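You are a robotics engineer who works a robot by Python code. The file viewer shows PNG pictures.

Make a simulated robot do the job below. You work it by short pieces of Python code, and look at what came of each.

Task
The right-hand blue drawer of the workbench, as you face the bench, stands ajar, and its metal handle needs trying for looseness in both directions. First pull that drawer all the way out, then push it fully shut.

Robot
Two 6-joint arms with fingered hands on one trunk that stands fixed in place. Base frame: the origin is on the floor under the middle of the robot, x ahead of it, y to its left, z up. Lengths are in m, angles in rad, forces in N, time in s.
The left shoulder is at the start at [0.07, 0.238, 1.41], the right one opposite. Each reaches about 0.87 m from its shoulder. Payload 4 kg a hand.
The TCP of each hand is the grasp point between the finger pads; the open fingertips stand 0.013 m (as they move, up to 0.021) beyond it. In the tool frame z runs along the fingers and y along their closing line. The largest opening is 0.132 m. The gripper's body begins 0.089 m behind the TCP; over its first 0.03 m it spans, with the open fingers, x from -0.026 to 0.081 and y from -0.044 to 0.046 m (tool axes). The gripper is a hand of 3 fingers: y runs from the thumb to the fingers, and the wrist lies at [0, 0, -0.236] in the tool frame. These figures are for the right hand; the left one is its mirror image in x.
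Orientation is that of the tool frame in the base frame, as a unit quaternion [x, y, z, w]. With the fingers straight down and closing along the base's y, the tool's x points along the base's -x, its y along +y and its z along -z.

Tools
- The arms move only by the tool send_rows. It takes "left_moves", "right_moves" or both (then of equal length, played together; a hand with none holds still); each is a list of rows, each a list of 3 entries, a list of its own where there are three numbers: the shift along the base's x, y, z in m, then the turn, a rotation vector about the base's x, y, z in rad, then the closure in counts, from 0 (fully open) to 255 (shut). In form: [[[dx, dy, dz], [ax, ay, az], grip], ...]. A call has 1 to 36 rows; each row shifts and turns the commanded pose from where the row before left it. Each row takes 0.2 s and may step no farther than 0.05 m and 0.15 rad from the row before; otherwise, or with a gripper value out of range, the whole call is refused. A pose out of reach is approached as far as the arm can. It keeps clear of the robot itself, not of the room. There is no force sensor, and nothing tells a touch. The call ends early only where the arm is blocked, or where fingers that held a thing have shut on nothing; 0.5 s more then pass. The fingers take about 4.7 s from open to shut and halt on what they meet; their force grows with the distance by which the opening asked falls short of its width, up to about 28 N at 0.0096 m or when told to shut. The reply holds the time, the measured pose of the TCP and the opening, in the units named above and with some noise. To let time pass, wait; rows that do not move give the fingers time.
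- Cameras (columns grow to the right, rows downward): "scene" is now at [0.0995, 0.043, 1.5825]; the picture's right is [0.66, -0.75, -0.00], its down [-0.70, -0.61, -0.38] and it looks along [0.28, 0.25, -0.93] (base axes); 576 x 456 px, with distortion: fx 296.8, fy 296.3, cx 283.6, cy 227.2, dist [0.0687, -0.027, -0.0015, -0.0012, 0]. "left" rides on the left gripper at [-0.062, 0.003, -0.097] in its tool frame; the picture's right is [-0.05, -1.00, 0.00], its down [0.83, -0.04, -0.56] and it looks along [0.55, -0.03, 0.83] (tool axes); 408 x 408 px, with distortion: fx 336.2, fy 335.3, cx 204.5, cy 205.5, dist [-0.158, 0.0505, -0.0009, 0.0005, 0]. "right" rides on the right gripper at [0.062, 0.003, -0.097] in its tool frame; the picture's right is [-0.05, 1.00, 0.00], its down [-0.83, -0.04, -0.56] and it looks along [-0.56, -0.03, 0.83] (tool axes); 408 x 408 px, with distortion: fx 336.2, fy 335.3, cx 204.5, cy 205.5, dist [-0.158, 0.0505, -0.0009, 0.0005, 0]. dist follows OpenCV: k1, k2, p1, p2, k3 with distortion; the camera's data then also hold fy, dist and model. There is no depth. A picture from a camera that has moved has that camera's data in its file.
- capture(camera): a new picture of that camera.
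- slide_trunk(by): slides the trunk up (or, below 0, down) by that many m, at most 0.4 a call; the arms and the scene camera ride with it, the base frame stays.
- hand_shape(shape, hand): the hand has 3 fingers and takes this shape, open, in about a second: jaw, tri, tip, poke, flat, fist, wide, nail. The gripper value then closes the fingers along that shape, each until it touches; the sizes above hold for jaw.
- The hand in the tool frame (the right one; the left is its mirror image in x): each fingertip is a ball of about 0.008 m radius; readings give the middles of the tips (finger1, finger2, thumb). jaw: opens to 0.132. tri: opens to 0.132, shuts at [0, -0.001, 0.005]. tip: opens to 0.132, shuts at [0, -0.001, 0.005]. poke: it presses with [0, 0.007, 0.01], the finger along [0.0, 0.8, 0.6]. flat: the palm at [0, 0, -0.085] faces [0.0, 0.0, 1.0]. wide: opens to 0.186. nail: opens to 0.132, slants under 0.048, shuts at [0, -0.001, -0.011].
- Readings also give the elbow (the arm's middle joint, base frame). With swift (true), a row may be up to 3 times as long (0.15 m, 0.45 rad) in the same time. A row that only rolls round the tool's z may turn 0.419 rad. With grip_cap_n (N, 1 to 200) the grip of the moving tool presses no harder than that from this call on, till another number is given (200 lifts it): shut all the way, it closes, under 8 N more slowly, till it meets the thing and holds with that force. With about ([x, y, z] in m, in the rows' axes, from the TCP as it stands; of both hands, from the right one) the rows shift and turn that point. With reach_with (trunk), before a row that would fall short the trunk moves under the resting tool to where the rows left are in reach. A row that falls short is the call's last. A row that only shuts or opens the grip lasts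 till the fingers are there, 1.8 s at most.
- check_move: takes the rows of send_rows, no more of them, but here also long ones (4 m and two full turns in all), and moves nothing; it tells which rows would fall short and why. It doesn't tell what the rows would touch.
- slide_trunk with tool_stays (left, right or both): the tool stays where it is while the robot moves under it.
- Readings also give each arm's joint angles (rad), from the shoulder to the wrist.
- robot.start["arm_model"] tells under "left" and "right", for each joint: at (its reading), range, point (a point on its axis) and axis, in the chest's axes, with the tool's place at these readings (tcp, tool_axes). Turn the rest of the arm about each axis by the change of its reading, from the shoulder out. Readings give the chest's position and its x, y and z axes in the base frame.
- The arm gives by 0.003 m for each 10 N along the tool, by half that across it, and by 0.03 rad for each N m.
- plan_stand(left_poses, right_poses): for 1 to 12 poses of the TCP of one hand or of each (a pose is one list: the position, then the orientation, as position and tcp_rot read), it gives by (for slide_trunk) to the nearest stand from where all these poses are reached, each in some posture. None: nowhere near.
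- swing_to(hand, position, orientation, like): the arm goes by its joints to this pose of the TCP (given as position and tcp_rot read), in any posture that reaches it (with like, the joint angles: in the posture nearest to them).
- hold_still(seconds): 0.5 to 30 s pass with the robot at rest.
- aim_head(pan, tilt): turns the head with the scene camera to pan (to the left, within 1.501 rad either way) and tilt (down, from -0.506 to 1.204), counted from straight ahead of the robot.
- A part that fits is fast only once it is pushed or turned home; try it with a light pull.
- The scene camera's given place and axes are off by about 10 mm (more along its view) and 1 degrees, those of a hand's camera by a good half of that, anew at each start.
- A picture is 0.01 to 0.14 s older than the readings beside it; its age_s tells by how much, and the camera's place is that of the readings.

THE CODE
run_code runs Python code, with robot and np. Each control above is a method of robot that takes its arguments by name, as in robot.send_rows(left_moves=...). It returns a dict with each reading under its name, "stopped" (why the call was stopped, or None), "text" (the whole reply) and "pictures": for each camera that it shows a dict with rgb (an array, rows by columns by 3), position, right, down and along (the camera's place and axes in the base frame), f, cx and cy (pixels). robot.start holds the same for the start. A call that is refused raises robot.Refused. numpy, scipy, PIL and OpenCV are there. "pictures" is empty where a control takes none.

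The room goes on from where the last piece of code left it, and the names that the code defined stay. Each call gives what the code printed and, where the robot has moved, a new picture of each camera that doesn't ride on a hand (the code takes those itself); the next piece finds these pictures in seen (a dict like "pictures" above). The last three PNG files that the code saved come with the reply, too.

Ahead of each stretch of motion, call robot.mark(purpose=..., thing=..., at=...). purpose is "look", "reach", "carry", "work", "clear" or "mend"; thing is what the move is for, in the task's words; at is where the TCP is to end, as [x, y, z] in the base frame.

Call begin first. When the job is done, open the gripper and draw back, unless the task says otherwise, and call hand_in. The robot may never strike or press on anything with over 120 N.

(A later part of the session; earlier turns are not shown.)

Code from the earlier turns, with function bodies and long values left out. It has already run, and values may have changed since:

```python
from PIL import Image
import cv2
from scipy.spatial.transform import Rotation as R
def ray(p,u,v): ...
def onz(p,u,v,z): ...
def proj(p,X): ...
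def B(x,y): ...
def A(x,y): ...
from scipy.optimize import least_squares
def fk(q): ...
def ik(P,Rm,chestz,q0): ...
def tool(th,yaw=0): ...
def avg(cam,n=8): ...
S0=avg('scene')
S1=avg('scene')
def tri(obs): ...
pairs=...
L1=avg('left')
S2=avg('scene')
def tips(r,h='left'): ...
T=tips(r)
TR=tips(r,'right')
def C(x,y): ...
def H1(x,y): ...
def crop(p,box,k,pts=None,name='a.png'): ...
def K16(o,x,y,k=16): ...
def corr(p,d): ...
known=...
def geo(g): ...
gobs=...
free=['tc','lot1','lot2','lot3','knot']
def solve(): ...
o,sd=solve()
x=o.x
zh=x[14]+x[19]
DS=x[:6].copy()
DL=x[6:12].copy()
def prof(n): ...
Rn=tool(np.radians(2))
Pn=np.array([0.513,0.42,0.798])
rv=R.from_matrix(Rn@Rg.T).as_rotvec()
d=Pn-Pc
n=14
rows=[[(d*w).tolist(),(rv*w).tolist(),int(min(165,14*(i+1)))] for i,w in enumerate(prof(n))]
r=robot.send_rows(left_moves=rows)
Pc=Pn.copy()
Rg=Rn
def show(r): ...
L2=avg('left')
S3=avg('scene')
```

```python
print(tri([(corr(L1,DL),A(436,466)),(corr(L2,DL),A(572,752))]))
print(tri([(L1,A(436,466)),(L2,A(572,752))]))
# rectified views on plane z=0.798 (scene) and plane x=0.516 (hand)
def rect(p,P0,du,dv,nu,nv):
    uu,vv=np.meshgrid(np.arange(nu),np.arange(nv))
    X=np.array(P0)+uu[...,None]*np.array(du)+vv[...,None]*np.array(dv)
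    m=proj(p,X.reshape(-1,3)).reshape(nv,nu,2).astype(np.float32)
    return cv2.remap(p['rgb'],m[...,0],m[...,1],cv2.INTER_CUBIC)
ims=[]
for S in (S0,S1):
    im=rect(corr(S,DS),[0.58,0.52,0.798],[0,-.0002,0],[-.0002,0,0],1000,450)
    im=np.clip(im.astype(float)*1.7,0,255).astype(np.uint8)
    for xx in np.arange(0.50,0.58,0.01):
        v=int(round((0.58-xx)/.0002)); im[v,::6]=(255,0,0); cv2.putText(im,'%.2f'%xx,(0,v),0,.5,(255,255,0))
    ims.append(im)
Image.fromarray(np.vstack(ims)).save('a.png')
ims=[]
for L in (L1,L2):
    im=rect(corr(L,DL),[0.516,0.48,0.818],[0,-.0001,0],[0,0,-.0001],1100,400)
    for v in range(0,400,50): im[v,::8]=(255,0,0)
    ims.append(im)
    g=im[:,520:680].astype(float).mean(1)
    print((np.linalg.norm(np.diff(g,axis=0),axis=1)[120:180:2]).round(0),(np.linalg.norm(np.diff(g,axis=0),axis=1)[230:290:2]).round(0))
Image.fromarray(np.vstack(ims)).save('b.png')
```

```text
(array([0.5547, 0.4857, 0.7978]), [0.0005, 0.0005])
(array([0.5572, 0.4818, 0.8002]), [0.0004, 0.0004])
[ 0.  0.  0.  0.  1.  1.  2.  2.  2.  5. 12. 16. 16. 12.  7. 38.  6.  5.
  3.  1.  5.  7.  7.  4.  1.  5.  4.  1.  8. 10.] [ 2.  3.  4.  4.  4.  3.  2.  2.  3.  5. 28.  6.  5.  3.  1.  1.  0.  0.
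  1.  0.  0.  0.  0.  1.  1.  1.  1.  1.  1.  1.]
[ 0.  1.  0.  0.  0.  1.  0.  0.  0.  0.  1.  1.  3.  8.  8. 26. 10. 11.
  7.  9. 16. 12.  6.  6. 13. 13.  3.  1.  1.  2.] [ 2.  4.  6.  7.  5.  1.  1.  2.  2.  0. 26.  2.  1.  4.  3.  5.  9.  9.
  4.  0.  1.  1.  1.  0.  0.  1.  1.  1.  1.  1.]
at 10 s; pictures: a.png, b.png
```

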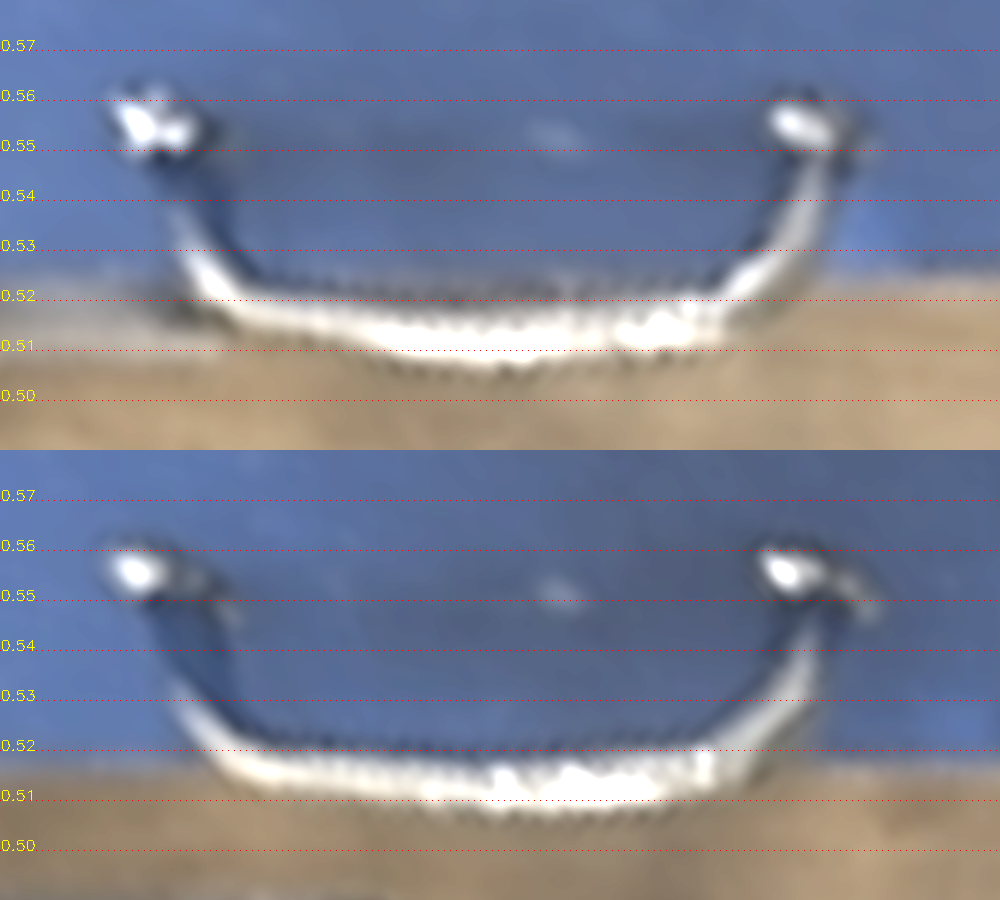

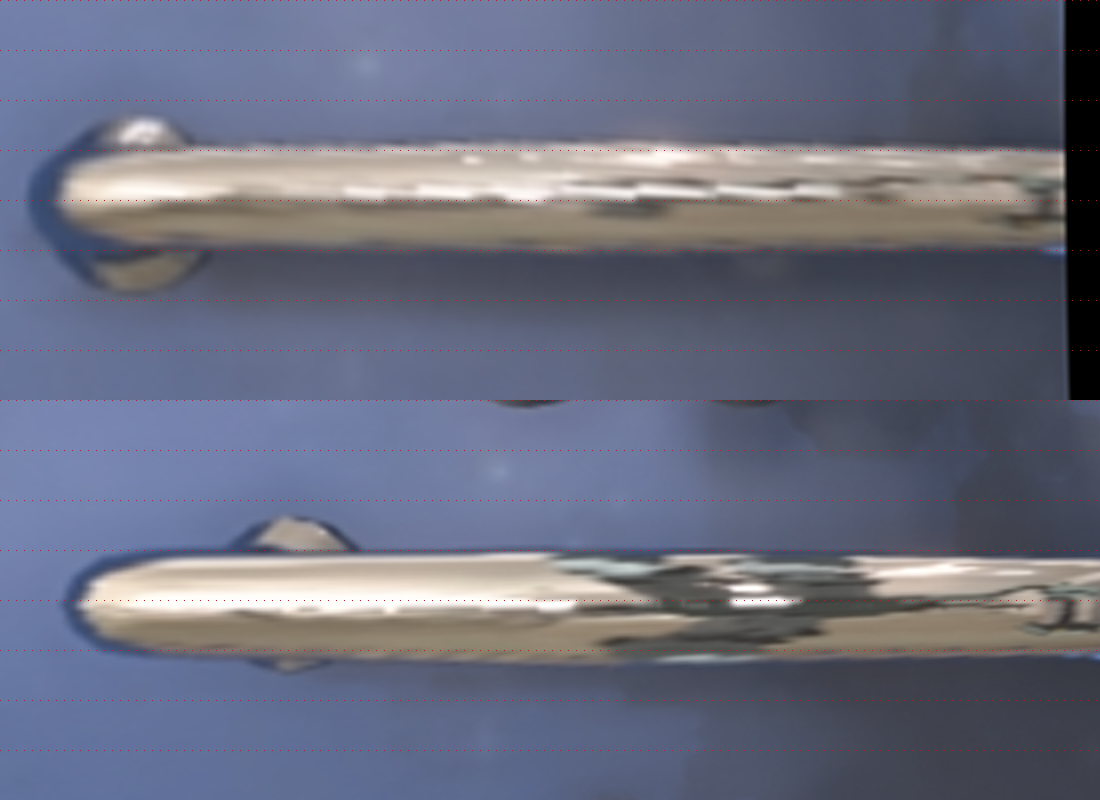

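```python
robot.mark(purpose="reach",thing="metal handle of the right-hand blue drawer",at=[0.515,0.42,0.798])
r=robot.send_rows(left_moves=[[[0.0015,0,0],[0,0,0],255],[[0,0,0],[0,0,0],255]]); Pc=Pc+[0.0015,0,0]
show(r); r3=r
L3=avg('left')
crop(corr(L3,DL),(0,0,408,408),3,tips(r),'a.png')
```

```text
stopped: None t 10.7
pos [0.5156, 0.4207, 0.7976] dev mm [ 1.1  0.7 -0.4] rot dev [-0.0001  0.0051 -0.004 ]
width 0.0332 tips [[-0.012, 0.0238, 0.005], [0.0119, 0.0239, 0.005], [0.0004, -0.0235, 0.0042]] q [-0.304, 0.461, 0.0, 1.374, 0.264, 0.45, 0.208] chest [0.002, -0.0, 1.259]
at 11 s; pictures: scene, a.png
```

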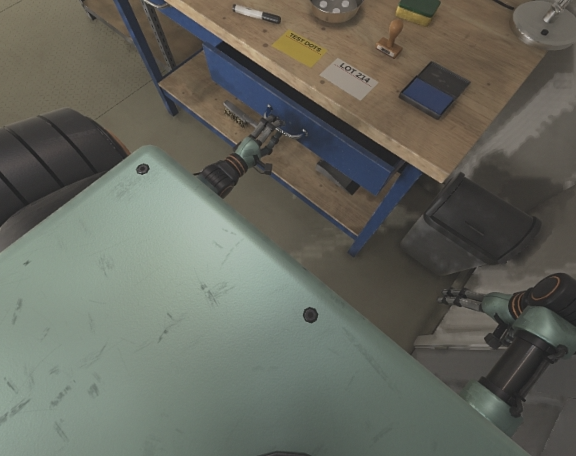

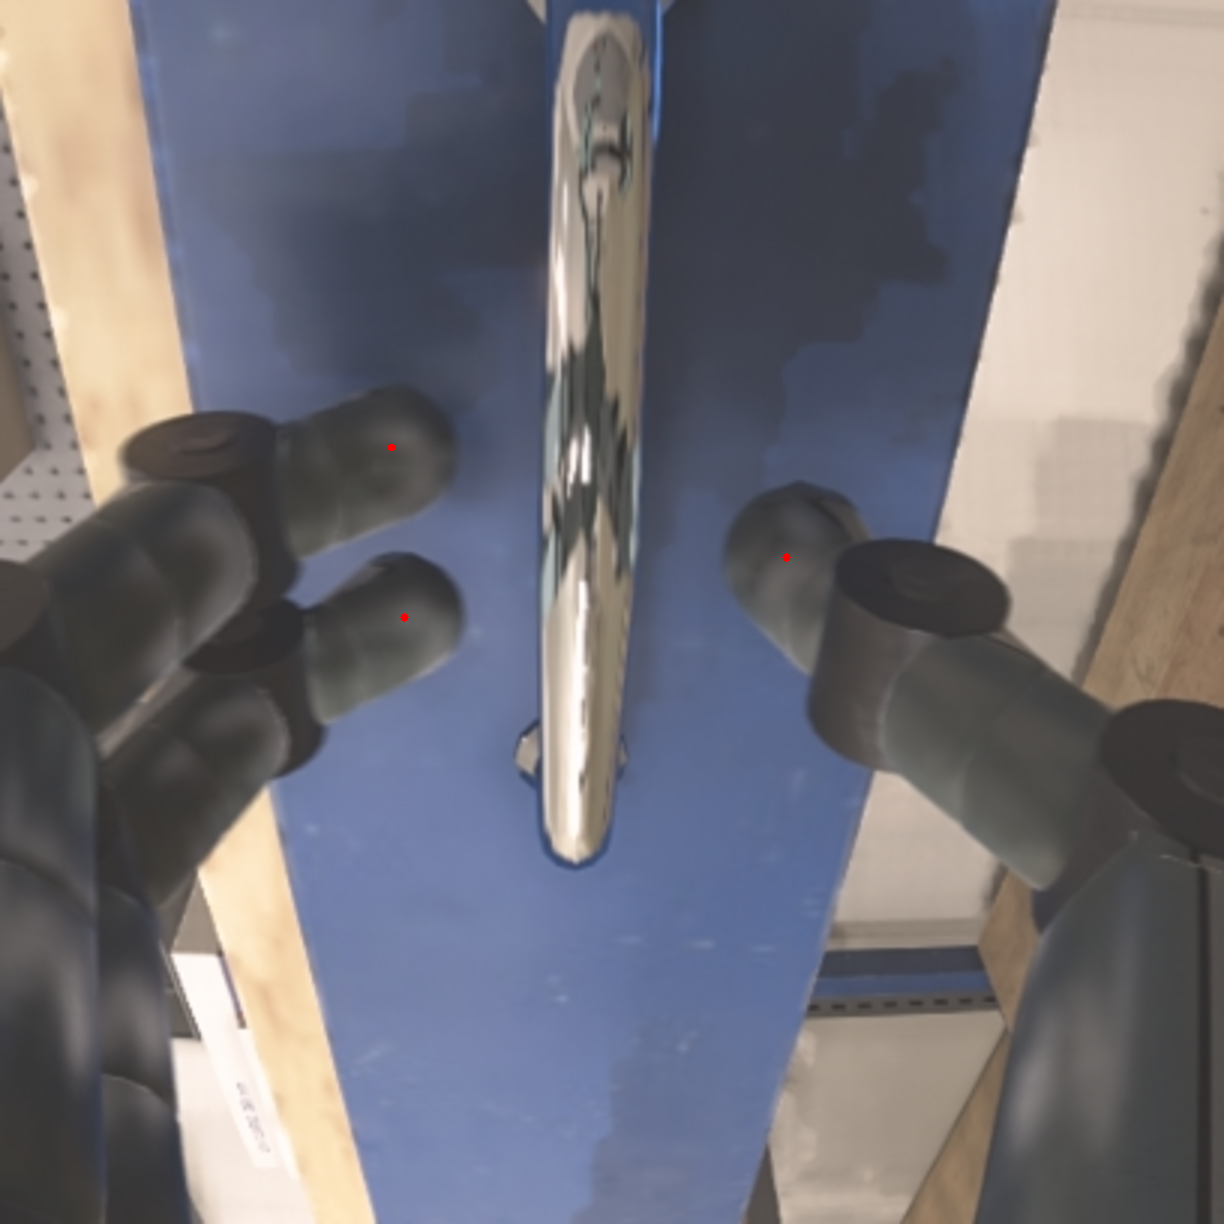

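```python
r=robot.send_rows(left_moves=[[[0,0,0],[0,0,0],255]]*4)
show(r); r3=r
L3=avg('left',3)
crop(corr(L3,DL),(0,0,408,408),3,tips(r),'a.png')
```

```text
stopped: None t 13.0
pos [0.5165, 0.4205, 0.7955] dev mm [ 2.   0.5 -2.5] rot dev [-0.001   0.0021 -0.001 ]
width 0.0028 tips [[-0.0122, 0.0018, 0.0022], [0.0123, 0.0021, 0.0023], [-0.0004, -0.0025, -0.0011]] q [-0.3, 0.456, 0.0, 1.365, 0.26, 0.459, 0.209] chest [0.0015, 0.0008, 1.2603]
at 13 s; pictures: scene, a.png
```

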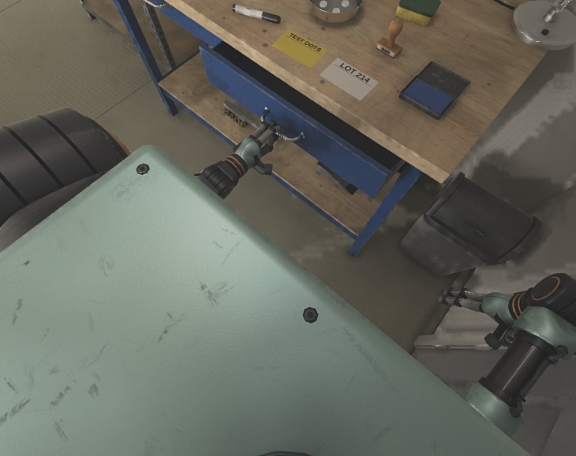

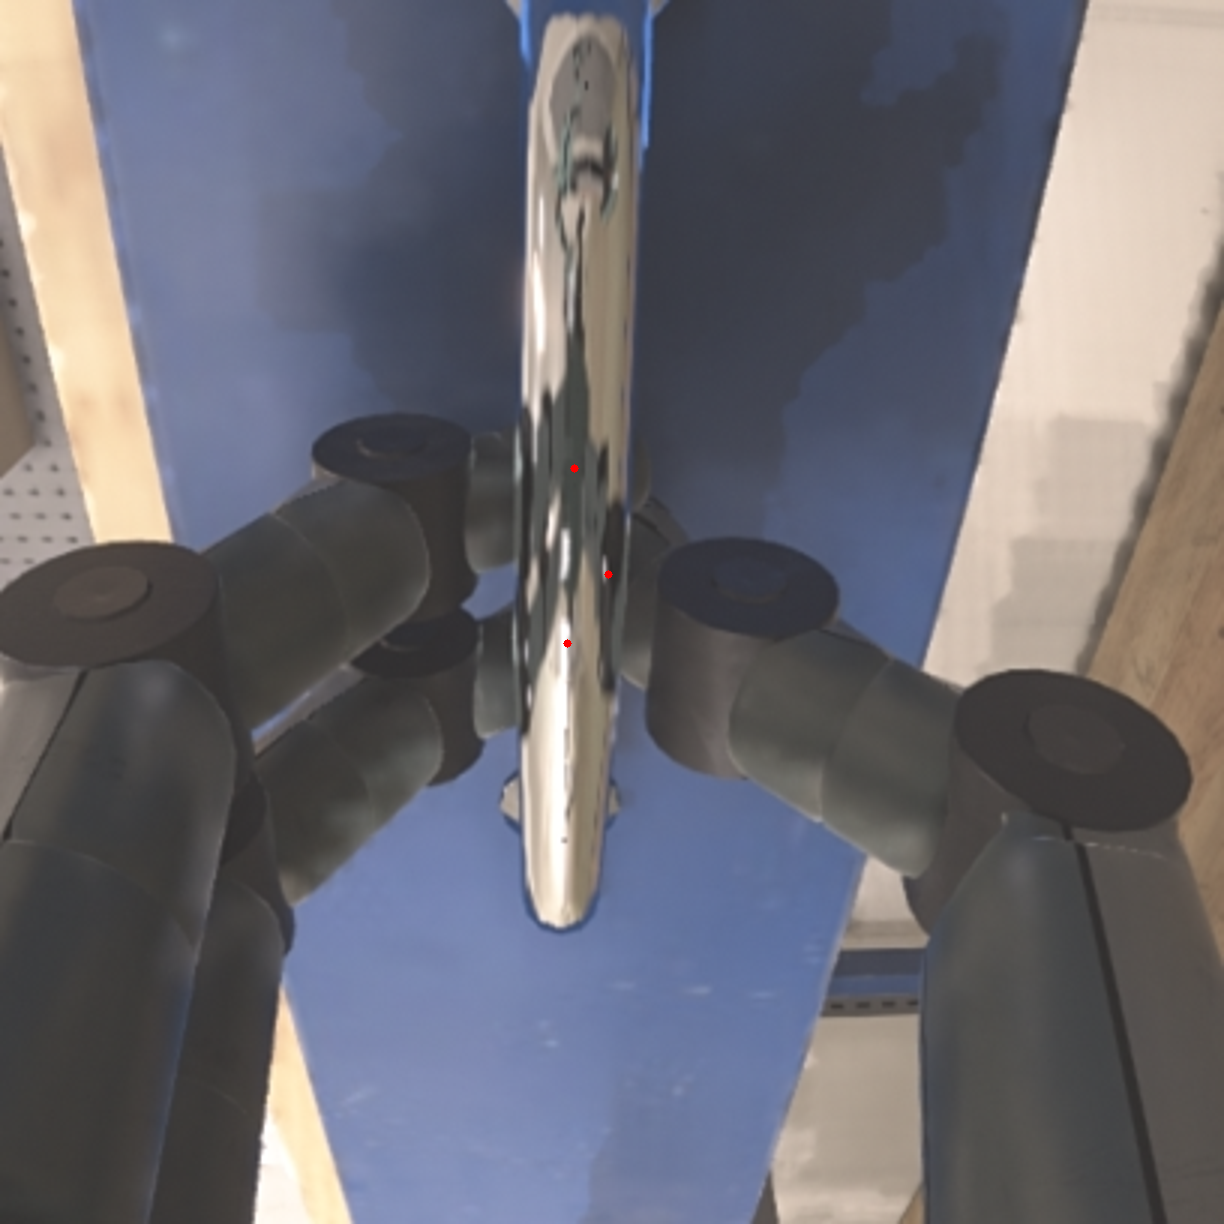

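```python
def front_x(L,uv):
    o,d=ray(corr(L,DL),*uv); return (o+d*(0.4853-o[1])/d[1])
print('rosette before',front_x(L2,A(572,752)),'now',front_x(L3,A(560,801)))
def line(d,n,g):
    global Pc
    w=np.ones(n)
    if n>=5: w[0]=w[-1]=.4; w[1]=w[-2]=.8
    w/=w.sum(); d=np.array(d,float)
    r=robot.send_rows(left_moves=[[(d*k).tolist(),[0,0,0],g] for k in w]); Pc=Pc+d
    return r
robot.mark(purpose="work",thing="right-hand blue drawer, pulled all the way out by its metal handle",at=[0.34,0.42,0.797])
r=line([-0.10,0,-0.001],10,255); show(r)
L4=avg('left',3); S4=avg('scene')
crop(corr(L4,DL),(0,0,408,408),3,tips(r),'a.png')
crop(S4,(150,10,430,260),5,None,'b.png')
```

```text
rosette before [0.5544 0.4853 0.7973] now [0.5437 0.4853 0.7975]
stopped: None t 15.4
pos [0.415, 0.4208, 0.7962] dev mm [ 0.5  0.8 -0.8] rot dev [-0.001   0.0021 -0.001 ]
width 0.0 tips [[-0.0114, 0.0009, 0.0022], [0.0118, 0.0013, 0.0027], [0.0002, -0.0017, 0.0013]] q [-0.593, 0.525, 0.0, 1.524, 0.487, 0.599, 0.045] chest [0.0038, 0.002, 1.259]
at 15 s; pictures: scene, a.png, b.png
```

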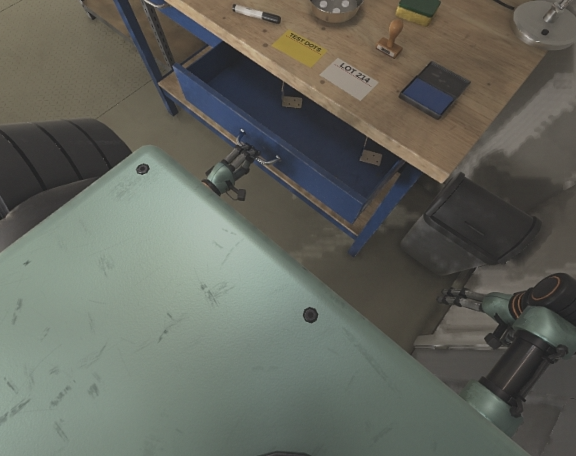

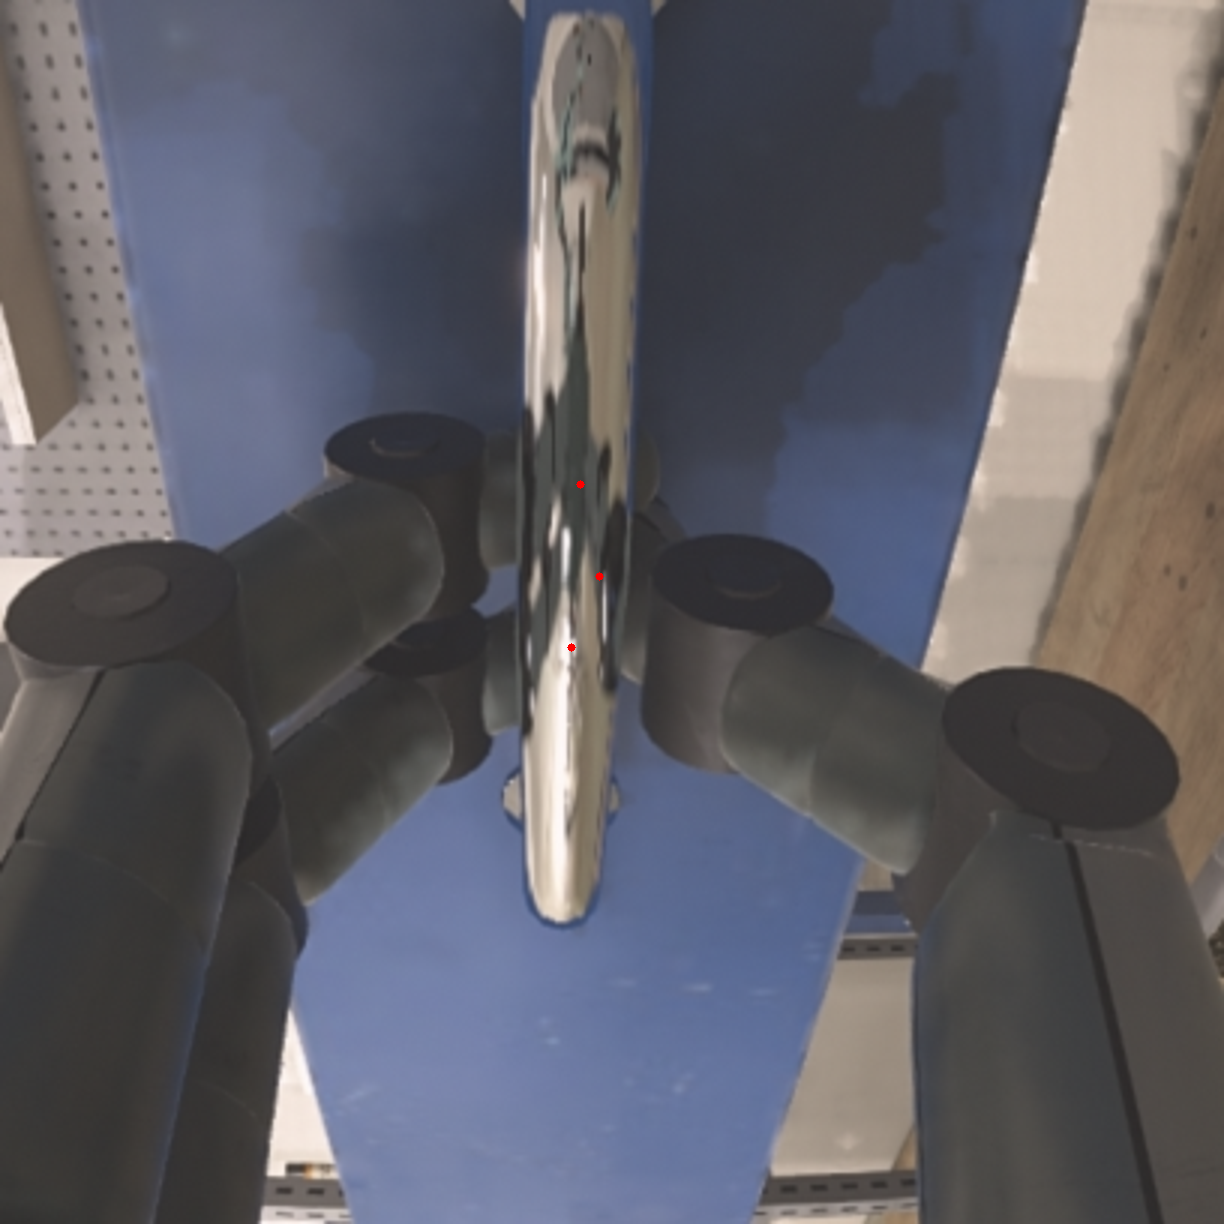

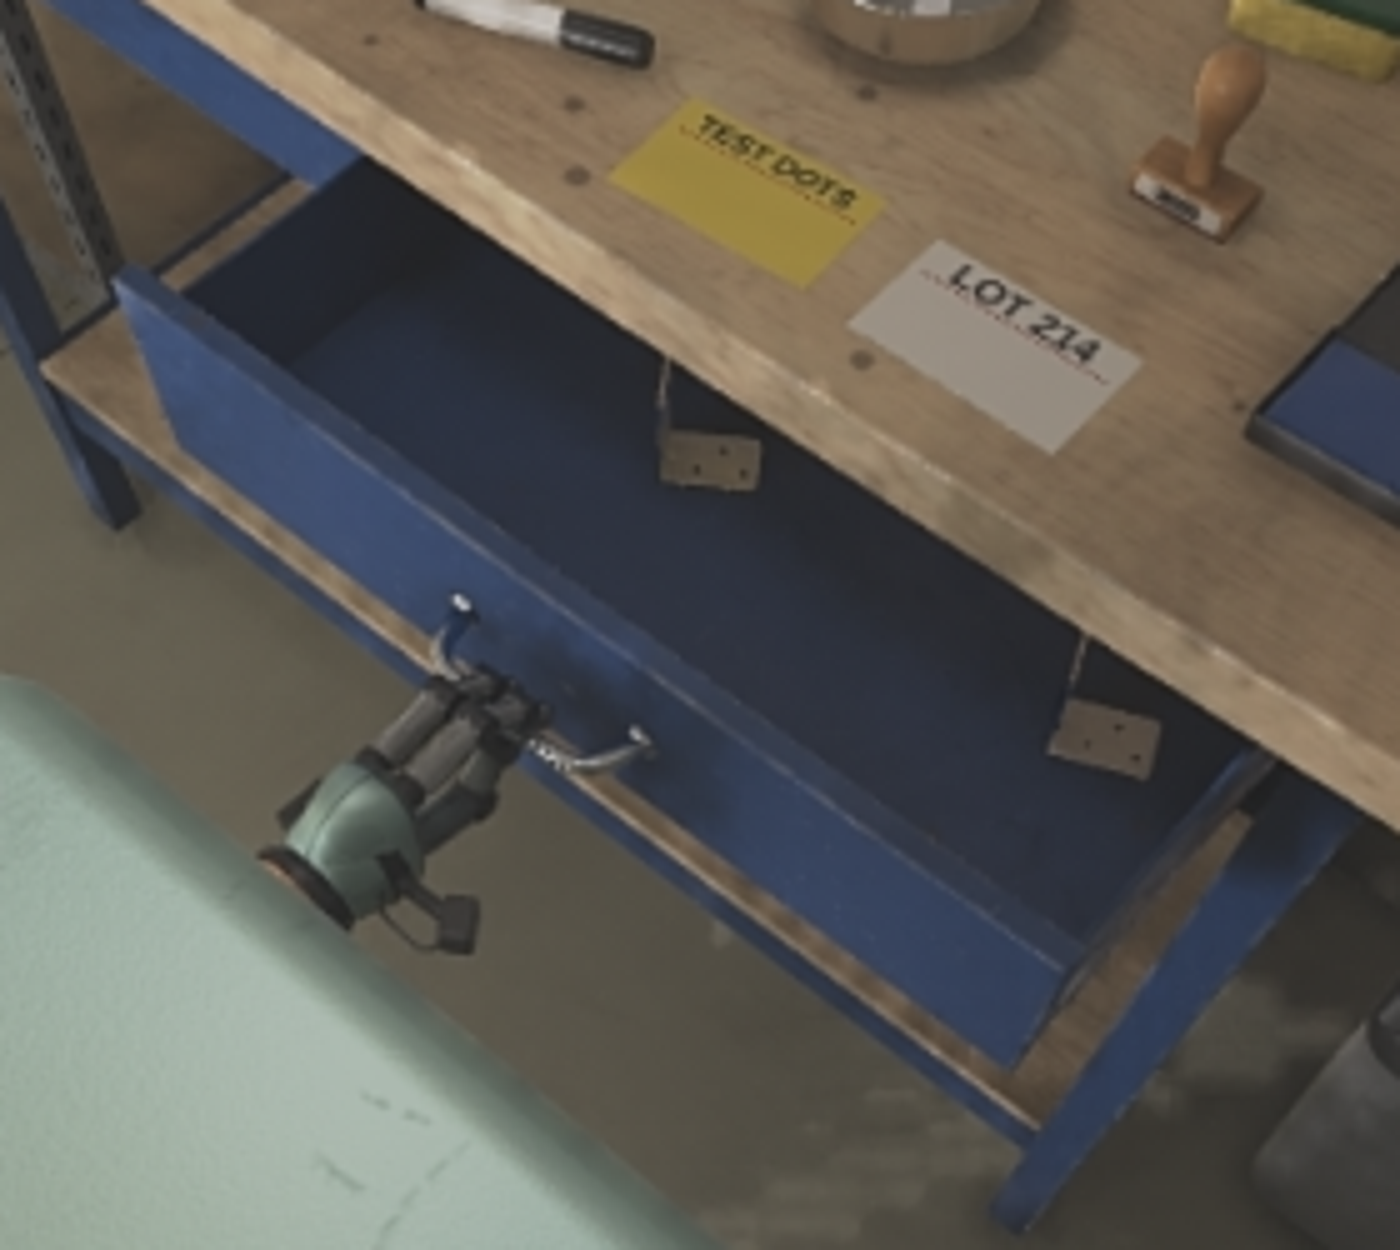

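```python
tmpl=cv2.resize(L4['rgb'],None,fx=3,fy=3,interpolation=cv2.INTER_CUBIC)[760:945,495:630]
def slip(L):
    im=cv2.resize(L['rgb'],None,fx=3,fy=3,interpolation=cv2.INTER_CUBIC)[600:1100,440:690]
    m=cv2.matchTemplate(im,tmpl,cv2.TM_CCOEFF_NORMED); _,sc,_,loc=cv2.minMaxLoc(m)
    return loc[0]+440-495,loc[1]+600-760,round(sc,2)
for i in range(10):
    r=line([-0.015,0,0],2,255)
    L=robot.capture(camera='left')['pictures']['left']; sl=slip(L)
    dev=(np.array(r['left_position'])-Pc)*1000
    print(i,r['stopped'],r['time_s'],r['left_position'],dev.round(1),r['left_gripper_width'],sl,r['left_fingertips'])
    if r['stopped'] or dev[0]>3.0 or sl[1]<-10 or abs(dev[1])>4 or abs(dev[2])>4: break
show(r)
L5=avg('left',3); S5=avg('scene')
crop(corr(L5,DL),(0,0,408,408),3,tips(r),'a.png')
crop(S5,(130,10,430,280),5,None,'b.png')
```

```text
0 None 16.1 [0.4009, 0.42, 0.7958] [ 1.4  0.  -1.2] 0.0 (1, 1, 0.99) [[-0.0114, 0.0009, 0.0022], [0.0111, 0.0009, 0.0032], [0.0002, -0.0017, 0.0013]]
1 None 16.9 [0.3862, 0.4208, 0.7959] [ 1.7  0.8 -1.1] 0.0 (0, 2, 0.99) [[-0.0114, 0.0009, 0.0022], [0.0111, 0.0009, 0.0032], [0.0002, -0.0017, 0.0013]]
2 None 17.7 [0.371, 0.4203, 0.7967] [ 1.5  0.3 -0.3] 0.0 (0, 3, 0.99) [[-0.0114, 0.0009, 0.0022], [0.0114, 0.0009, 0.0015], [0.0002, -0.0017, 0.0013]]
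3 None 18.4 [0.3552, 0.4198, 0.795] [ 0.7 -0.2 -2. ] 0.0 (1, 3, 0.98) [[-0.0117, -0.0005, 0.0024], [0.0114, 0.0009, 0.0015], [0.0002, -0.0017, 0.0013]]
4 None 19.1 [0.3412, 0.4208, 0.7968] [ 1.7  0.8 -0.2] 0.0 (2, 4, 0.98) [[-0.0117, -0.0005, 0.0024], [0.0114, 0.0009, 0.0015], [0.0002, -0.0017, 0.0013]]
5 None 19.9 [0.3269, 0.4205, 0.7956] [ 2.4  0.5 -1.4] 0.0 (2, 4, 0.98) [[-0.0117, -0.0005, 0.0024], [0.0121, 0.0009, 0.0017], [0.0002, -0.0017, 0.0013]]
6 None 20.7 [0.3097, 0.4212, 0.7961] [ 0.2  1.2 -0.9] 0.0 (3, 4, 0.98) [[-0.0117, -0.0005, 0.0024], [0.0121, 0.0009, 0.0017], [0.0002, -0.0017, 0.0013]]
7 None 21.5 [0.2964, 0.4208, 0.7963] [ 1.9  0.8 -0.7] 0.0 (2, 5, 0.97) [[-0.0117, -0.0005, 0.0024], [0.0121, 0.0009, 0.0017], [0.0002, -0.0017, 0.0013]]
8 None 22.3 [0.2805, 0.4215, 0.7946] [ 1.   1.5 -2.4] 0.0 (3, 5, 0.97) [[-0.0117, -0.0005, 0.0024], [0.0121, 0.0009, 0.0017], [0.0002, -0.0017, 0.0013]]
9 None 23.1 [0.2668, 0.4199, 0.7963] [ 2.3 -0.1 -0.7] 0.0 (2, 5, 0.97) [[-0.0117, -0.0005, 0.0024], [0.0121, 0.0009, 0.0017], [0.0002, -0.0017, 0.0013]]
stopped: None t 23.1
pos [0.2668, 0.4199, 0.7963] dev mm [ 2.3 -0.1 -0.7] rot dev [-0.002   0.0011 -0.002 ]
width 0.0 tips [[-0.0117, -0.0005, 0.0024], [0.0121, 0.0009, 0.0017], [0.0002, -0.0017, 0.0013]] q [-0.946, 0.55, 0.0, 1.573, 0.546, 0.913, 0.002] chest [0.0006, 0.0009, 1.2586]
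at 23 s; pictures: scene, a.png, b.png
```

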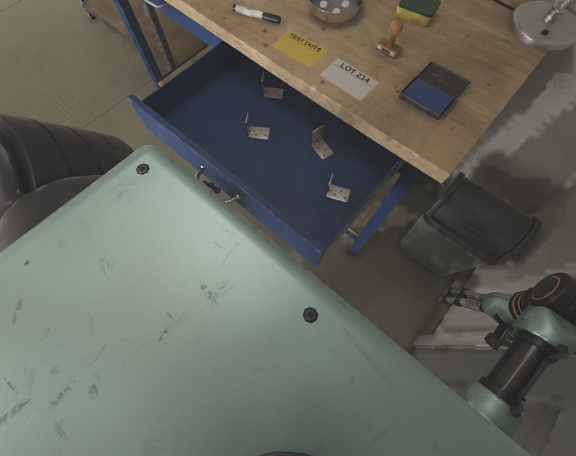

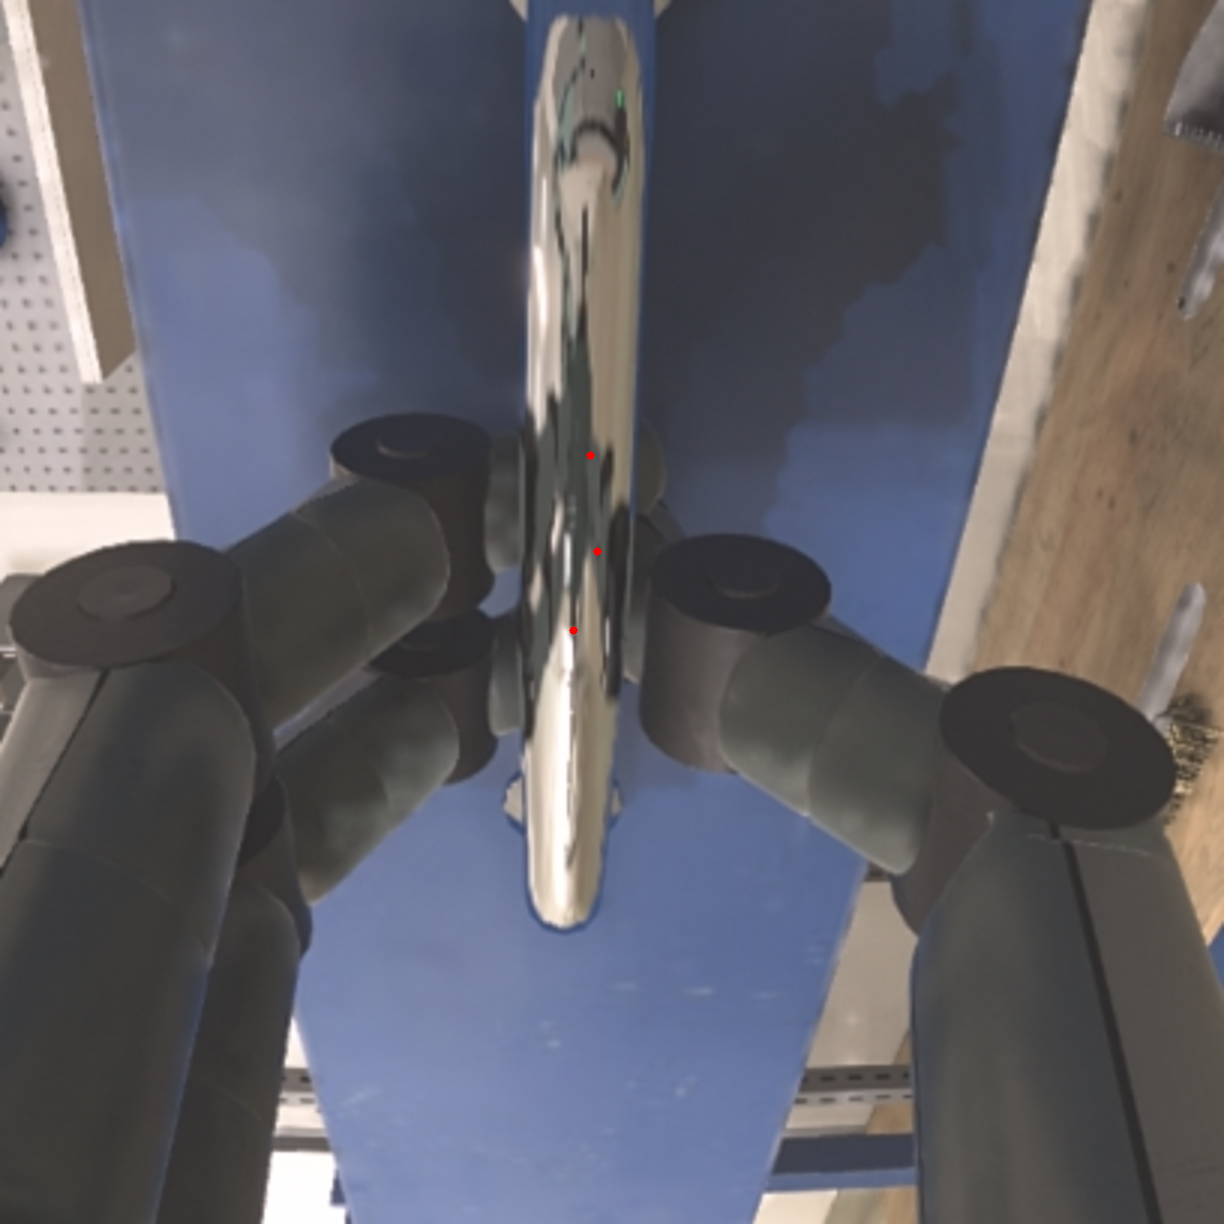

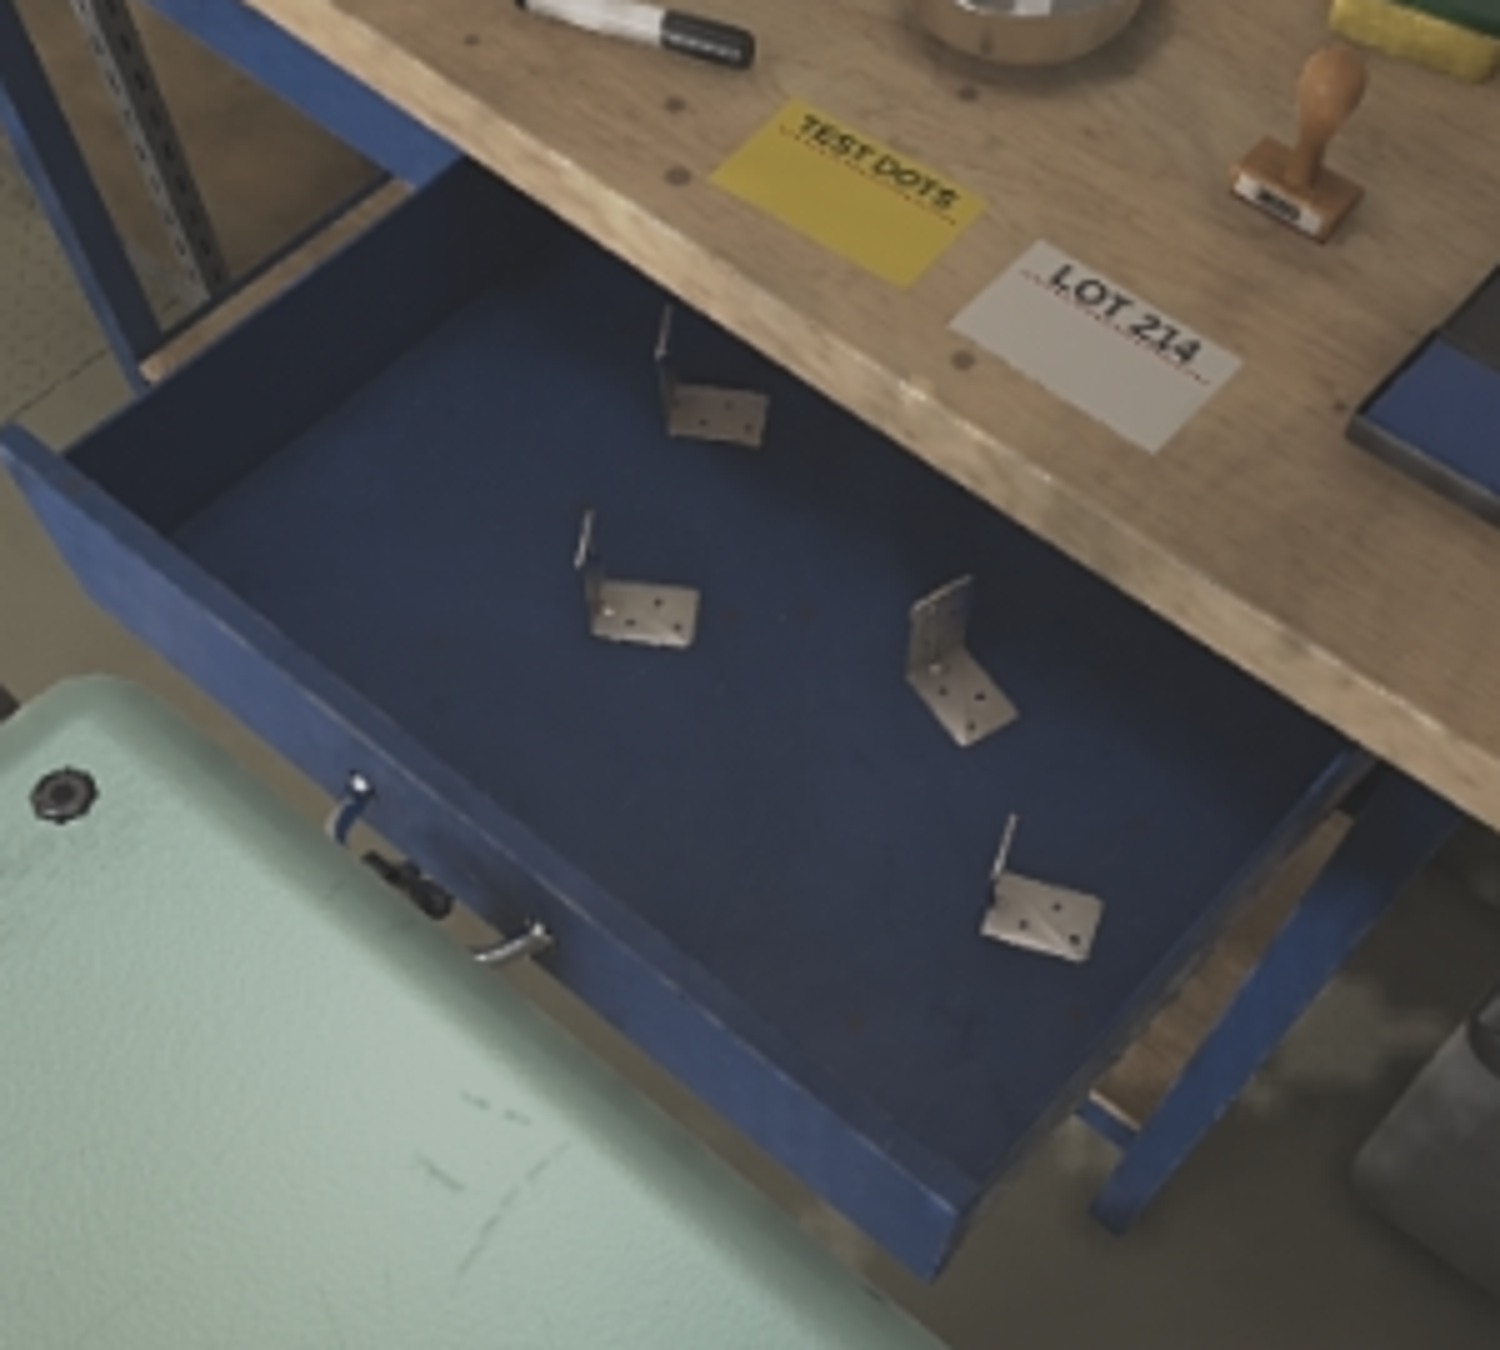

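```python
t=robot.check_move(left_moves=[[[-0.015,0,0],[0,0,0],255]]*6)['text']; print(t)
if t.startswith('every row'):
  robot.mark(purpose="work",thing="right-hand blue drawer, pulled all the way out by its metal handle",at=[0.24,0.42,0.797])
  for i in range(6):
    r=line([-0.013,0,0],2,255)
    L=robot.capture(camera='left')['pictures']['left']; sl=slip(L)
    dev=(np.array(r['left_position'])-Pc)*1000
    print(i,r['stopped'],r['time_s'],r['left_position'],dev.round(1),r['left_gripper_width'],sl,r['left_fingertips'])
    if r['stopped'] or dev[0]>3.5 or sl[1]<-6 or abs(dev[1])>4 or abs(dev[2])>4: break
show(r)
L6=avg('left',3); S6=avg('scene')
crop(corr(L6,DL),(0,0,408,408),3,tips(r),'a.png')
Sg=dict(S6); Sg['rgb']=np.clip((S6['rgb'].astype(float)-20)*2.2,0,255).astype(np.uint8)
crop(Sg,(120,10,430,290),5,None,'b.png')
```

```text
every row is in reach
left fingertips at the last pose, as now bent (base frame): [[0.177, 0.408, 0.797], [0.177, 0.432, 0.797], [0.176, 0.42, 0.795]]
0 None 23.9 [0.2537, 0.4206, 0.7972] [2.2 0.6 0.2] 0.0 (2, 6, 0.97) [[-0.0117, -0.0005, 0.0024], [0.0121, 0.0009, 0.0017], [0.0002, -0.0017, 0.0013]]
1 None 24.6 [0.2414, 0.421, 0.7952] [ 2.9  1.  -1.8] 0.0 (1, 5, 0.96) [[-0.0117, -0.0005, 0.0024], [0.0121, 0.0009, 0.0017], [0.0002, -0.0017, 0.0013]]
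2 None 25.3 [0.228, 0.421, 0.7959] [ 2.5  1.  -1.1] 0.0 (1, 6, 0.96) [[-0.0117, -0.0005, 0.0024], [0.0121, 0.0009, 0.0017], [0.0002, -0.0017, 0.0013]]
3 None 26.1 [0.2153, 0.4212, 0.7961] [ 2.8  1.2 -0.9] 0.0 (2, 7, 0.97) [[-0.0117, -0.0005, 0.0024], [0.0121, 0.0009, 0.0017], [0.0002, -0.0017, 0.0013]]
4 None 27.0 [0.2111, 0.4202, 0.7969] [11.6  0.2 -0.1] 0.0 (5, 0, 0.96) [[-0.0125, -0.0002, 0.0031], [0.0127, 0.0002, 0.0034], [0.0001, -0.0031, 0.0008]]
stopped: None t 27.0
pos [0.2111, 0.4202, 0.7969] dev mm [11.6  0.2 -0.1] rot dev [-0.0021 -0.0069 -0.006 ]
width 0.0 tips [[-0.0125, -0.0002, 0.0031], [0.0127, 0.0002, 0.0034], [0.0001, -0.0031, 0.0008]] q [-1.044, 0.527, 0.0, 1.529, 0.51, 1.056, 0.028] chest [0.0058, 0.0019, 1.2585]
at 27 s; pictures: scene, a.png, b.png
```

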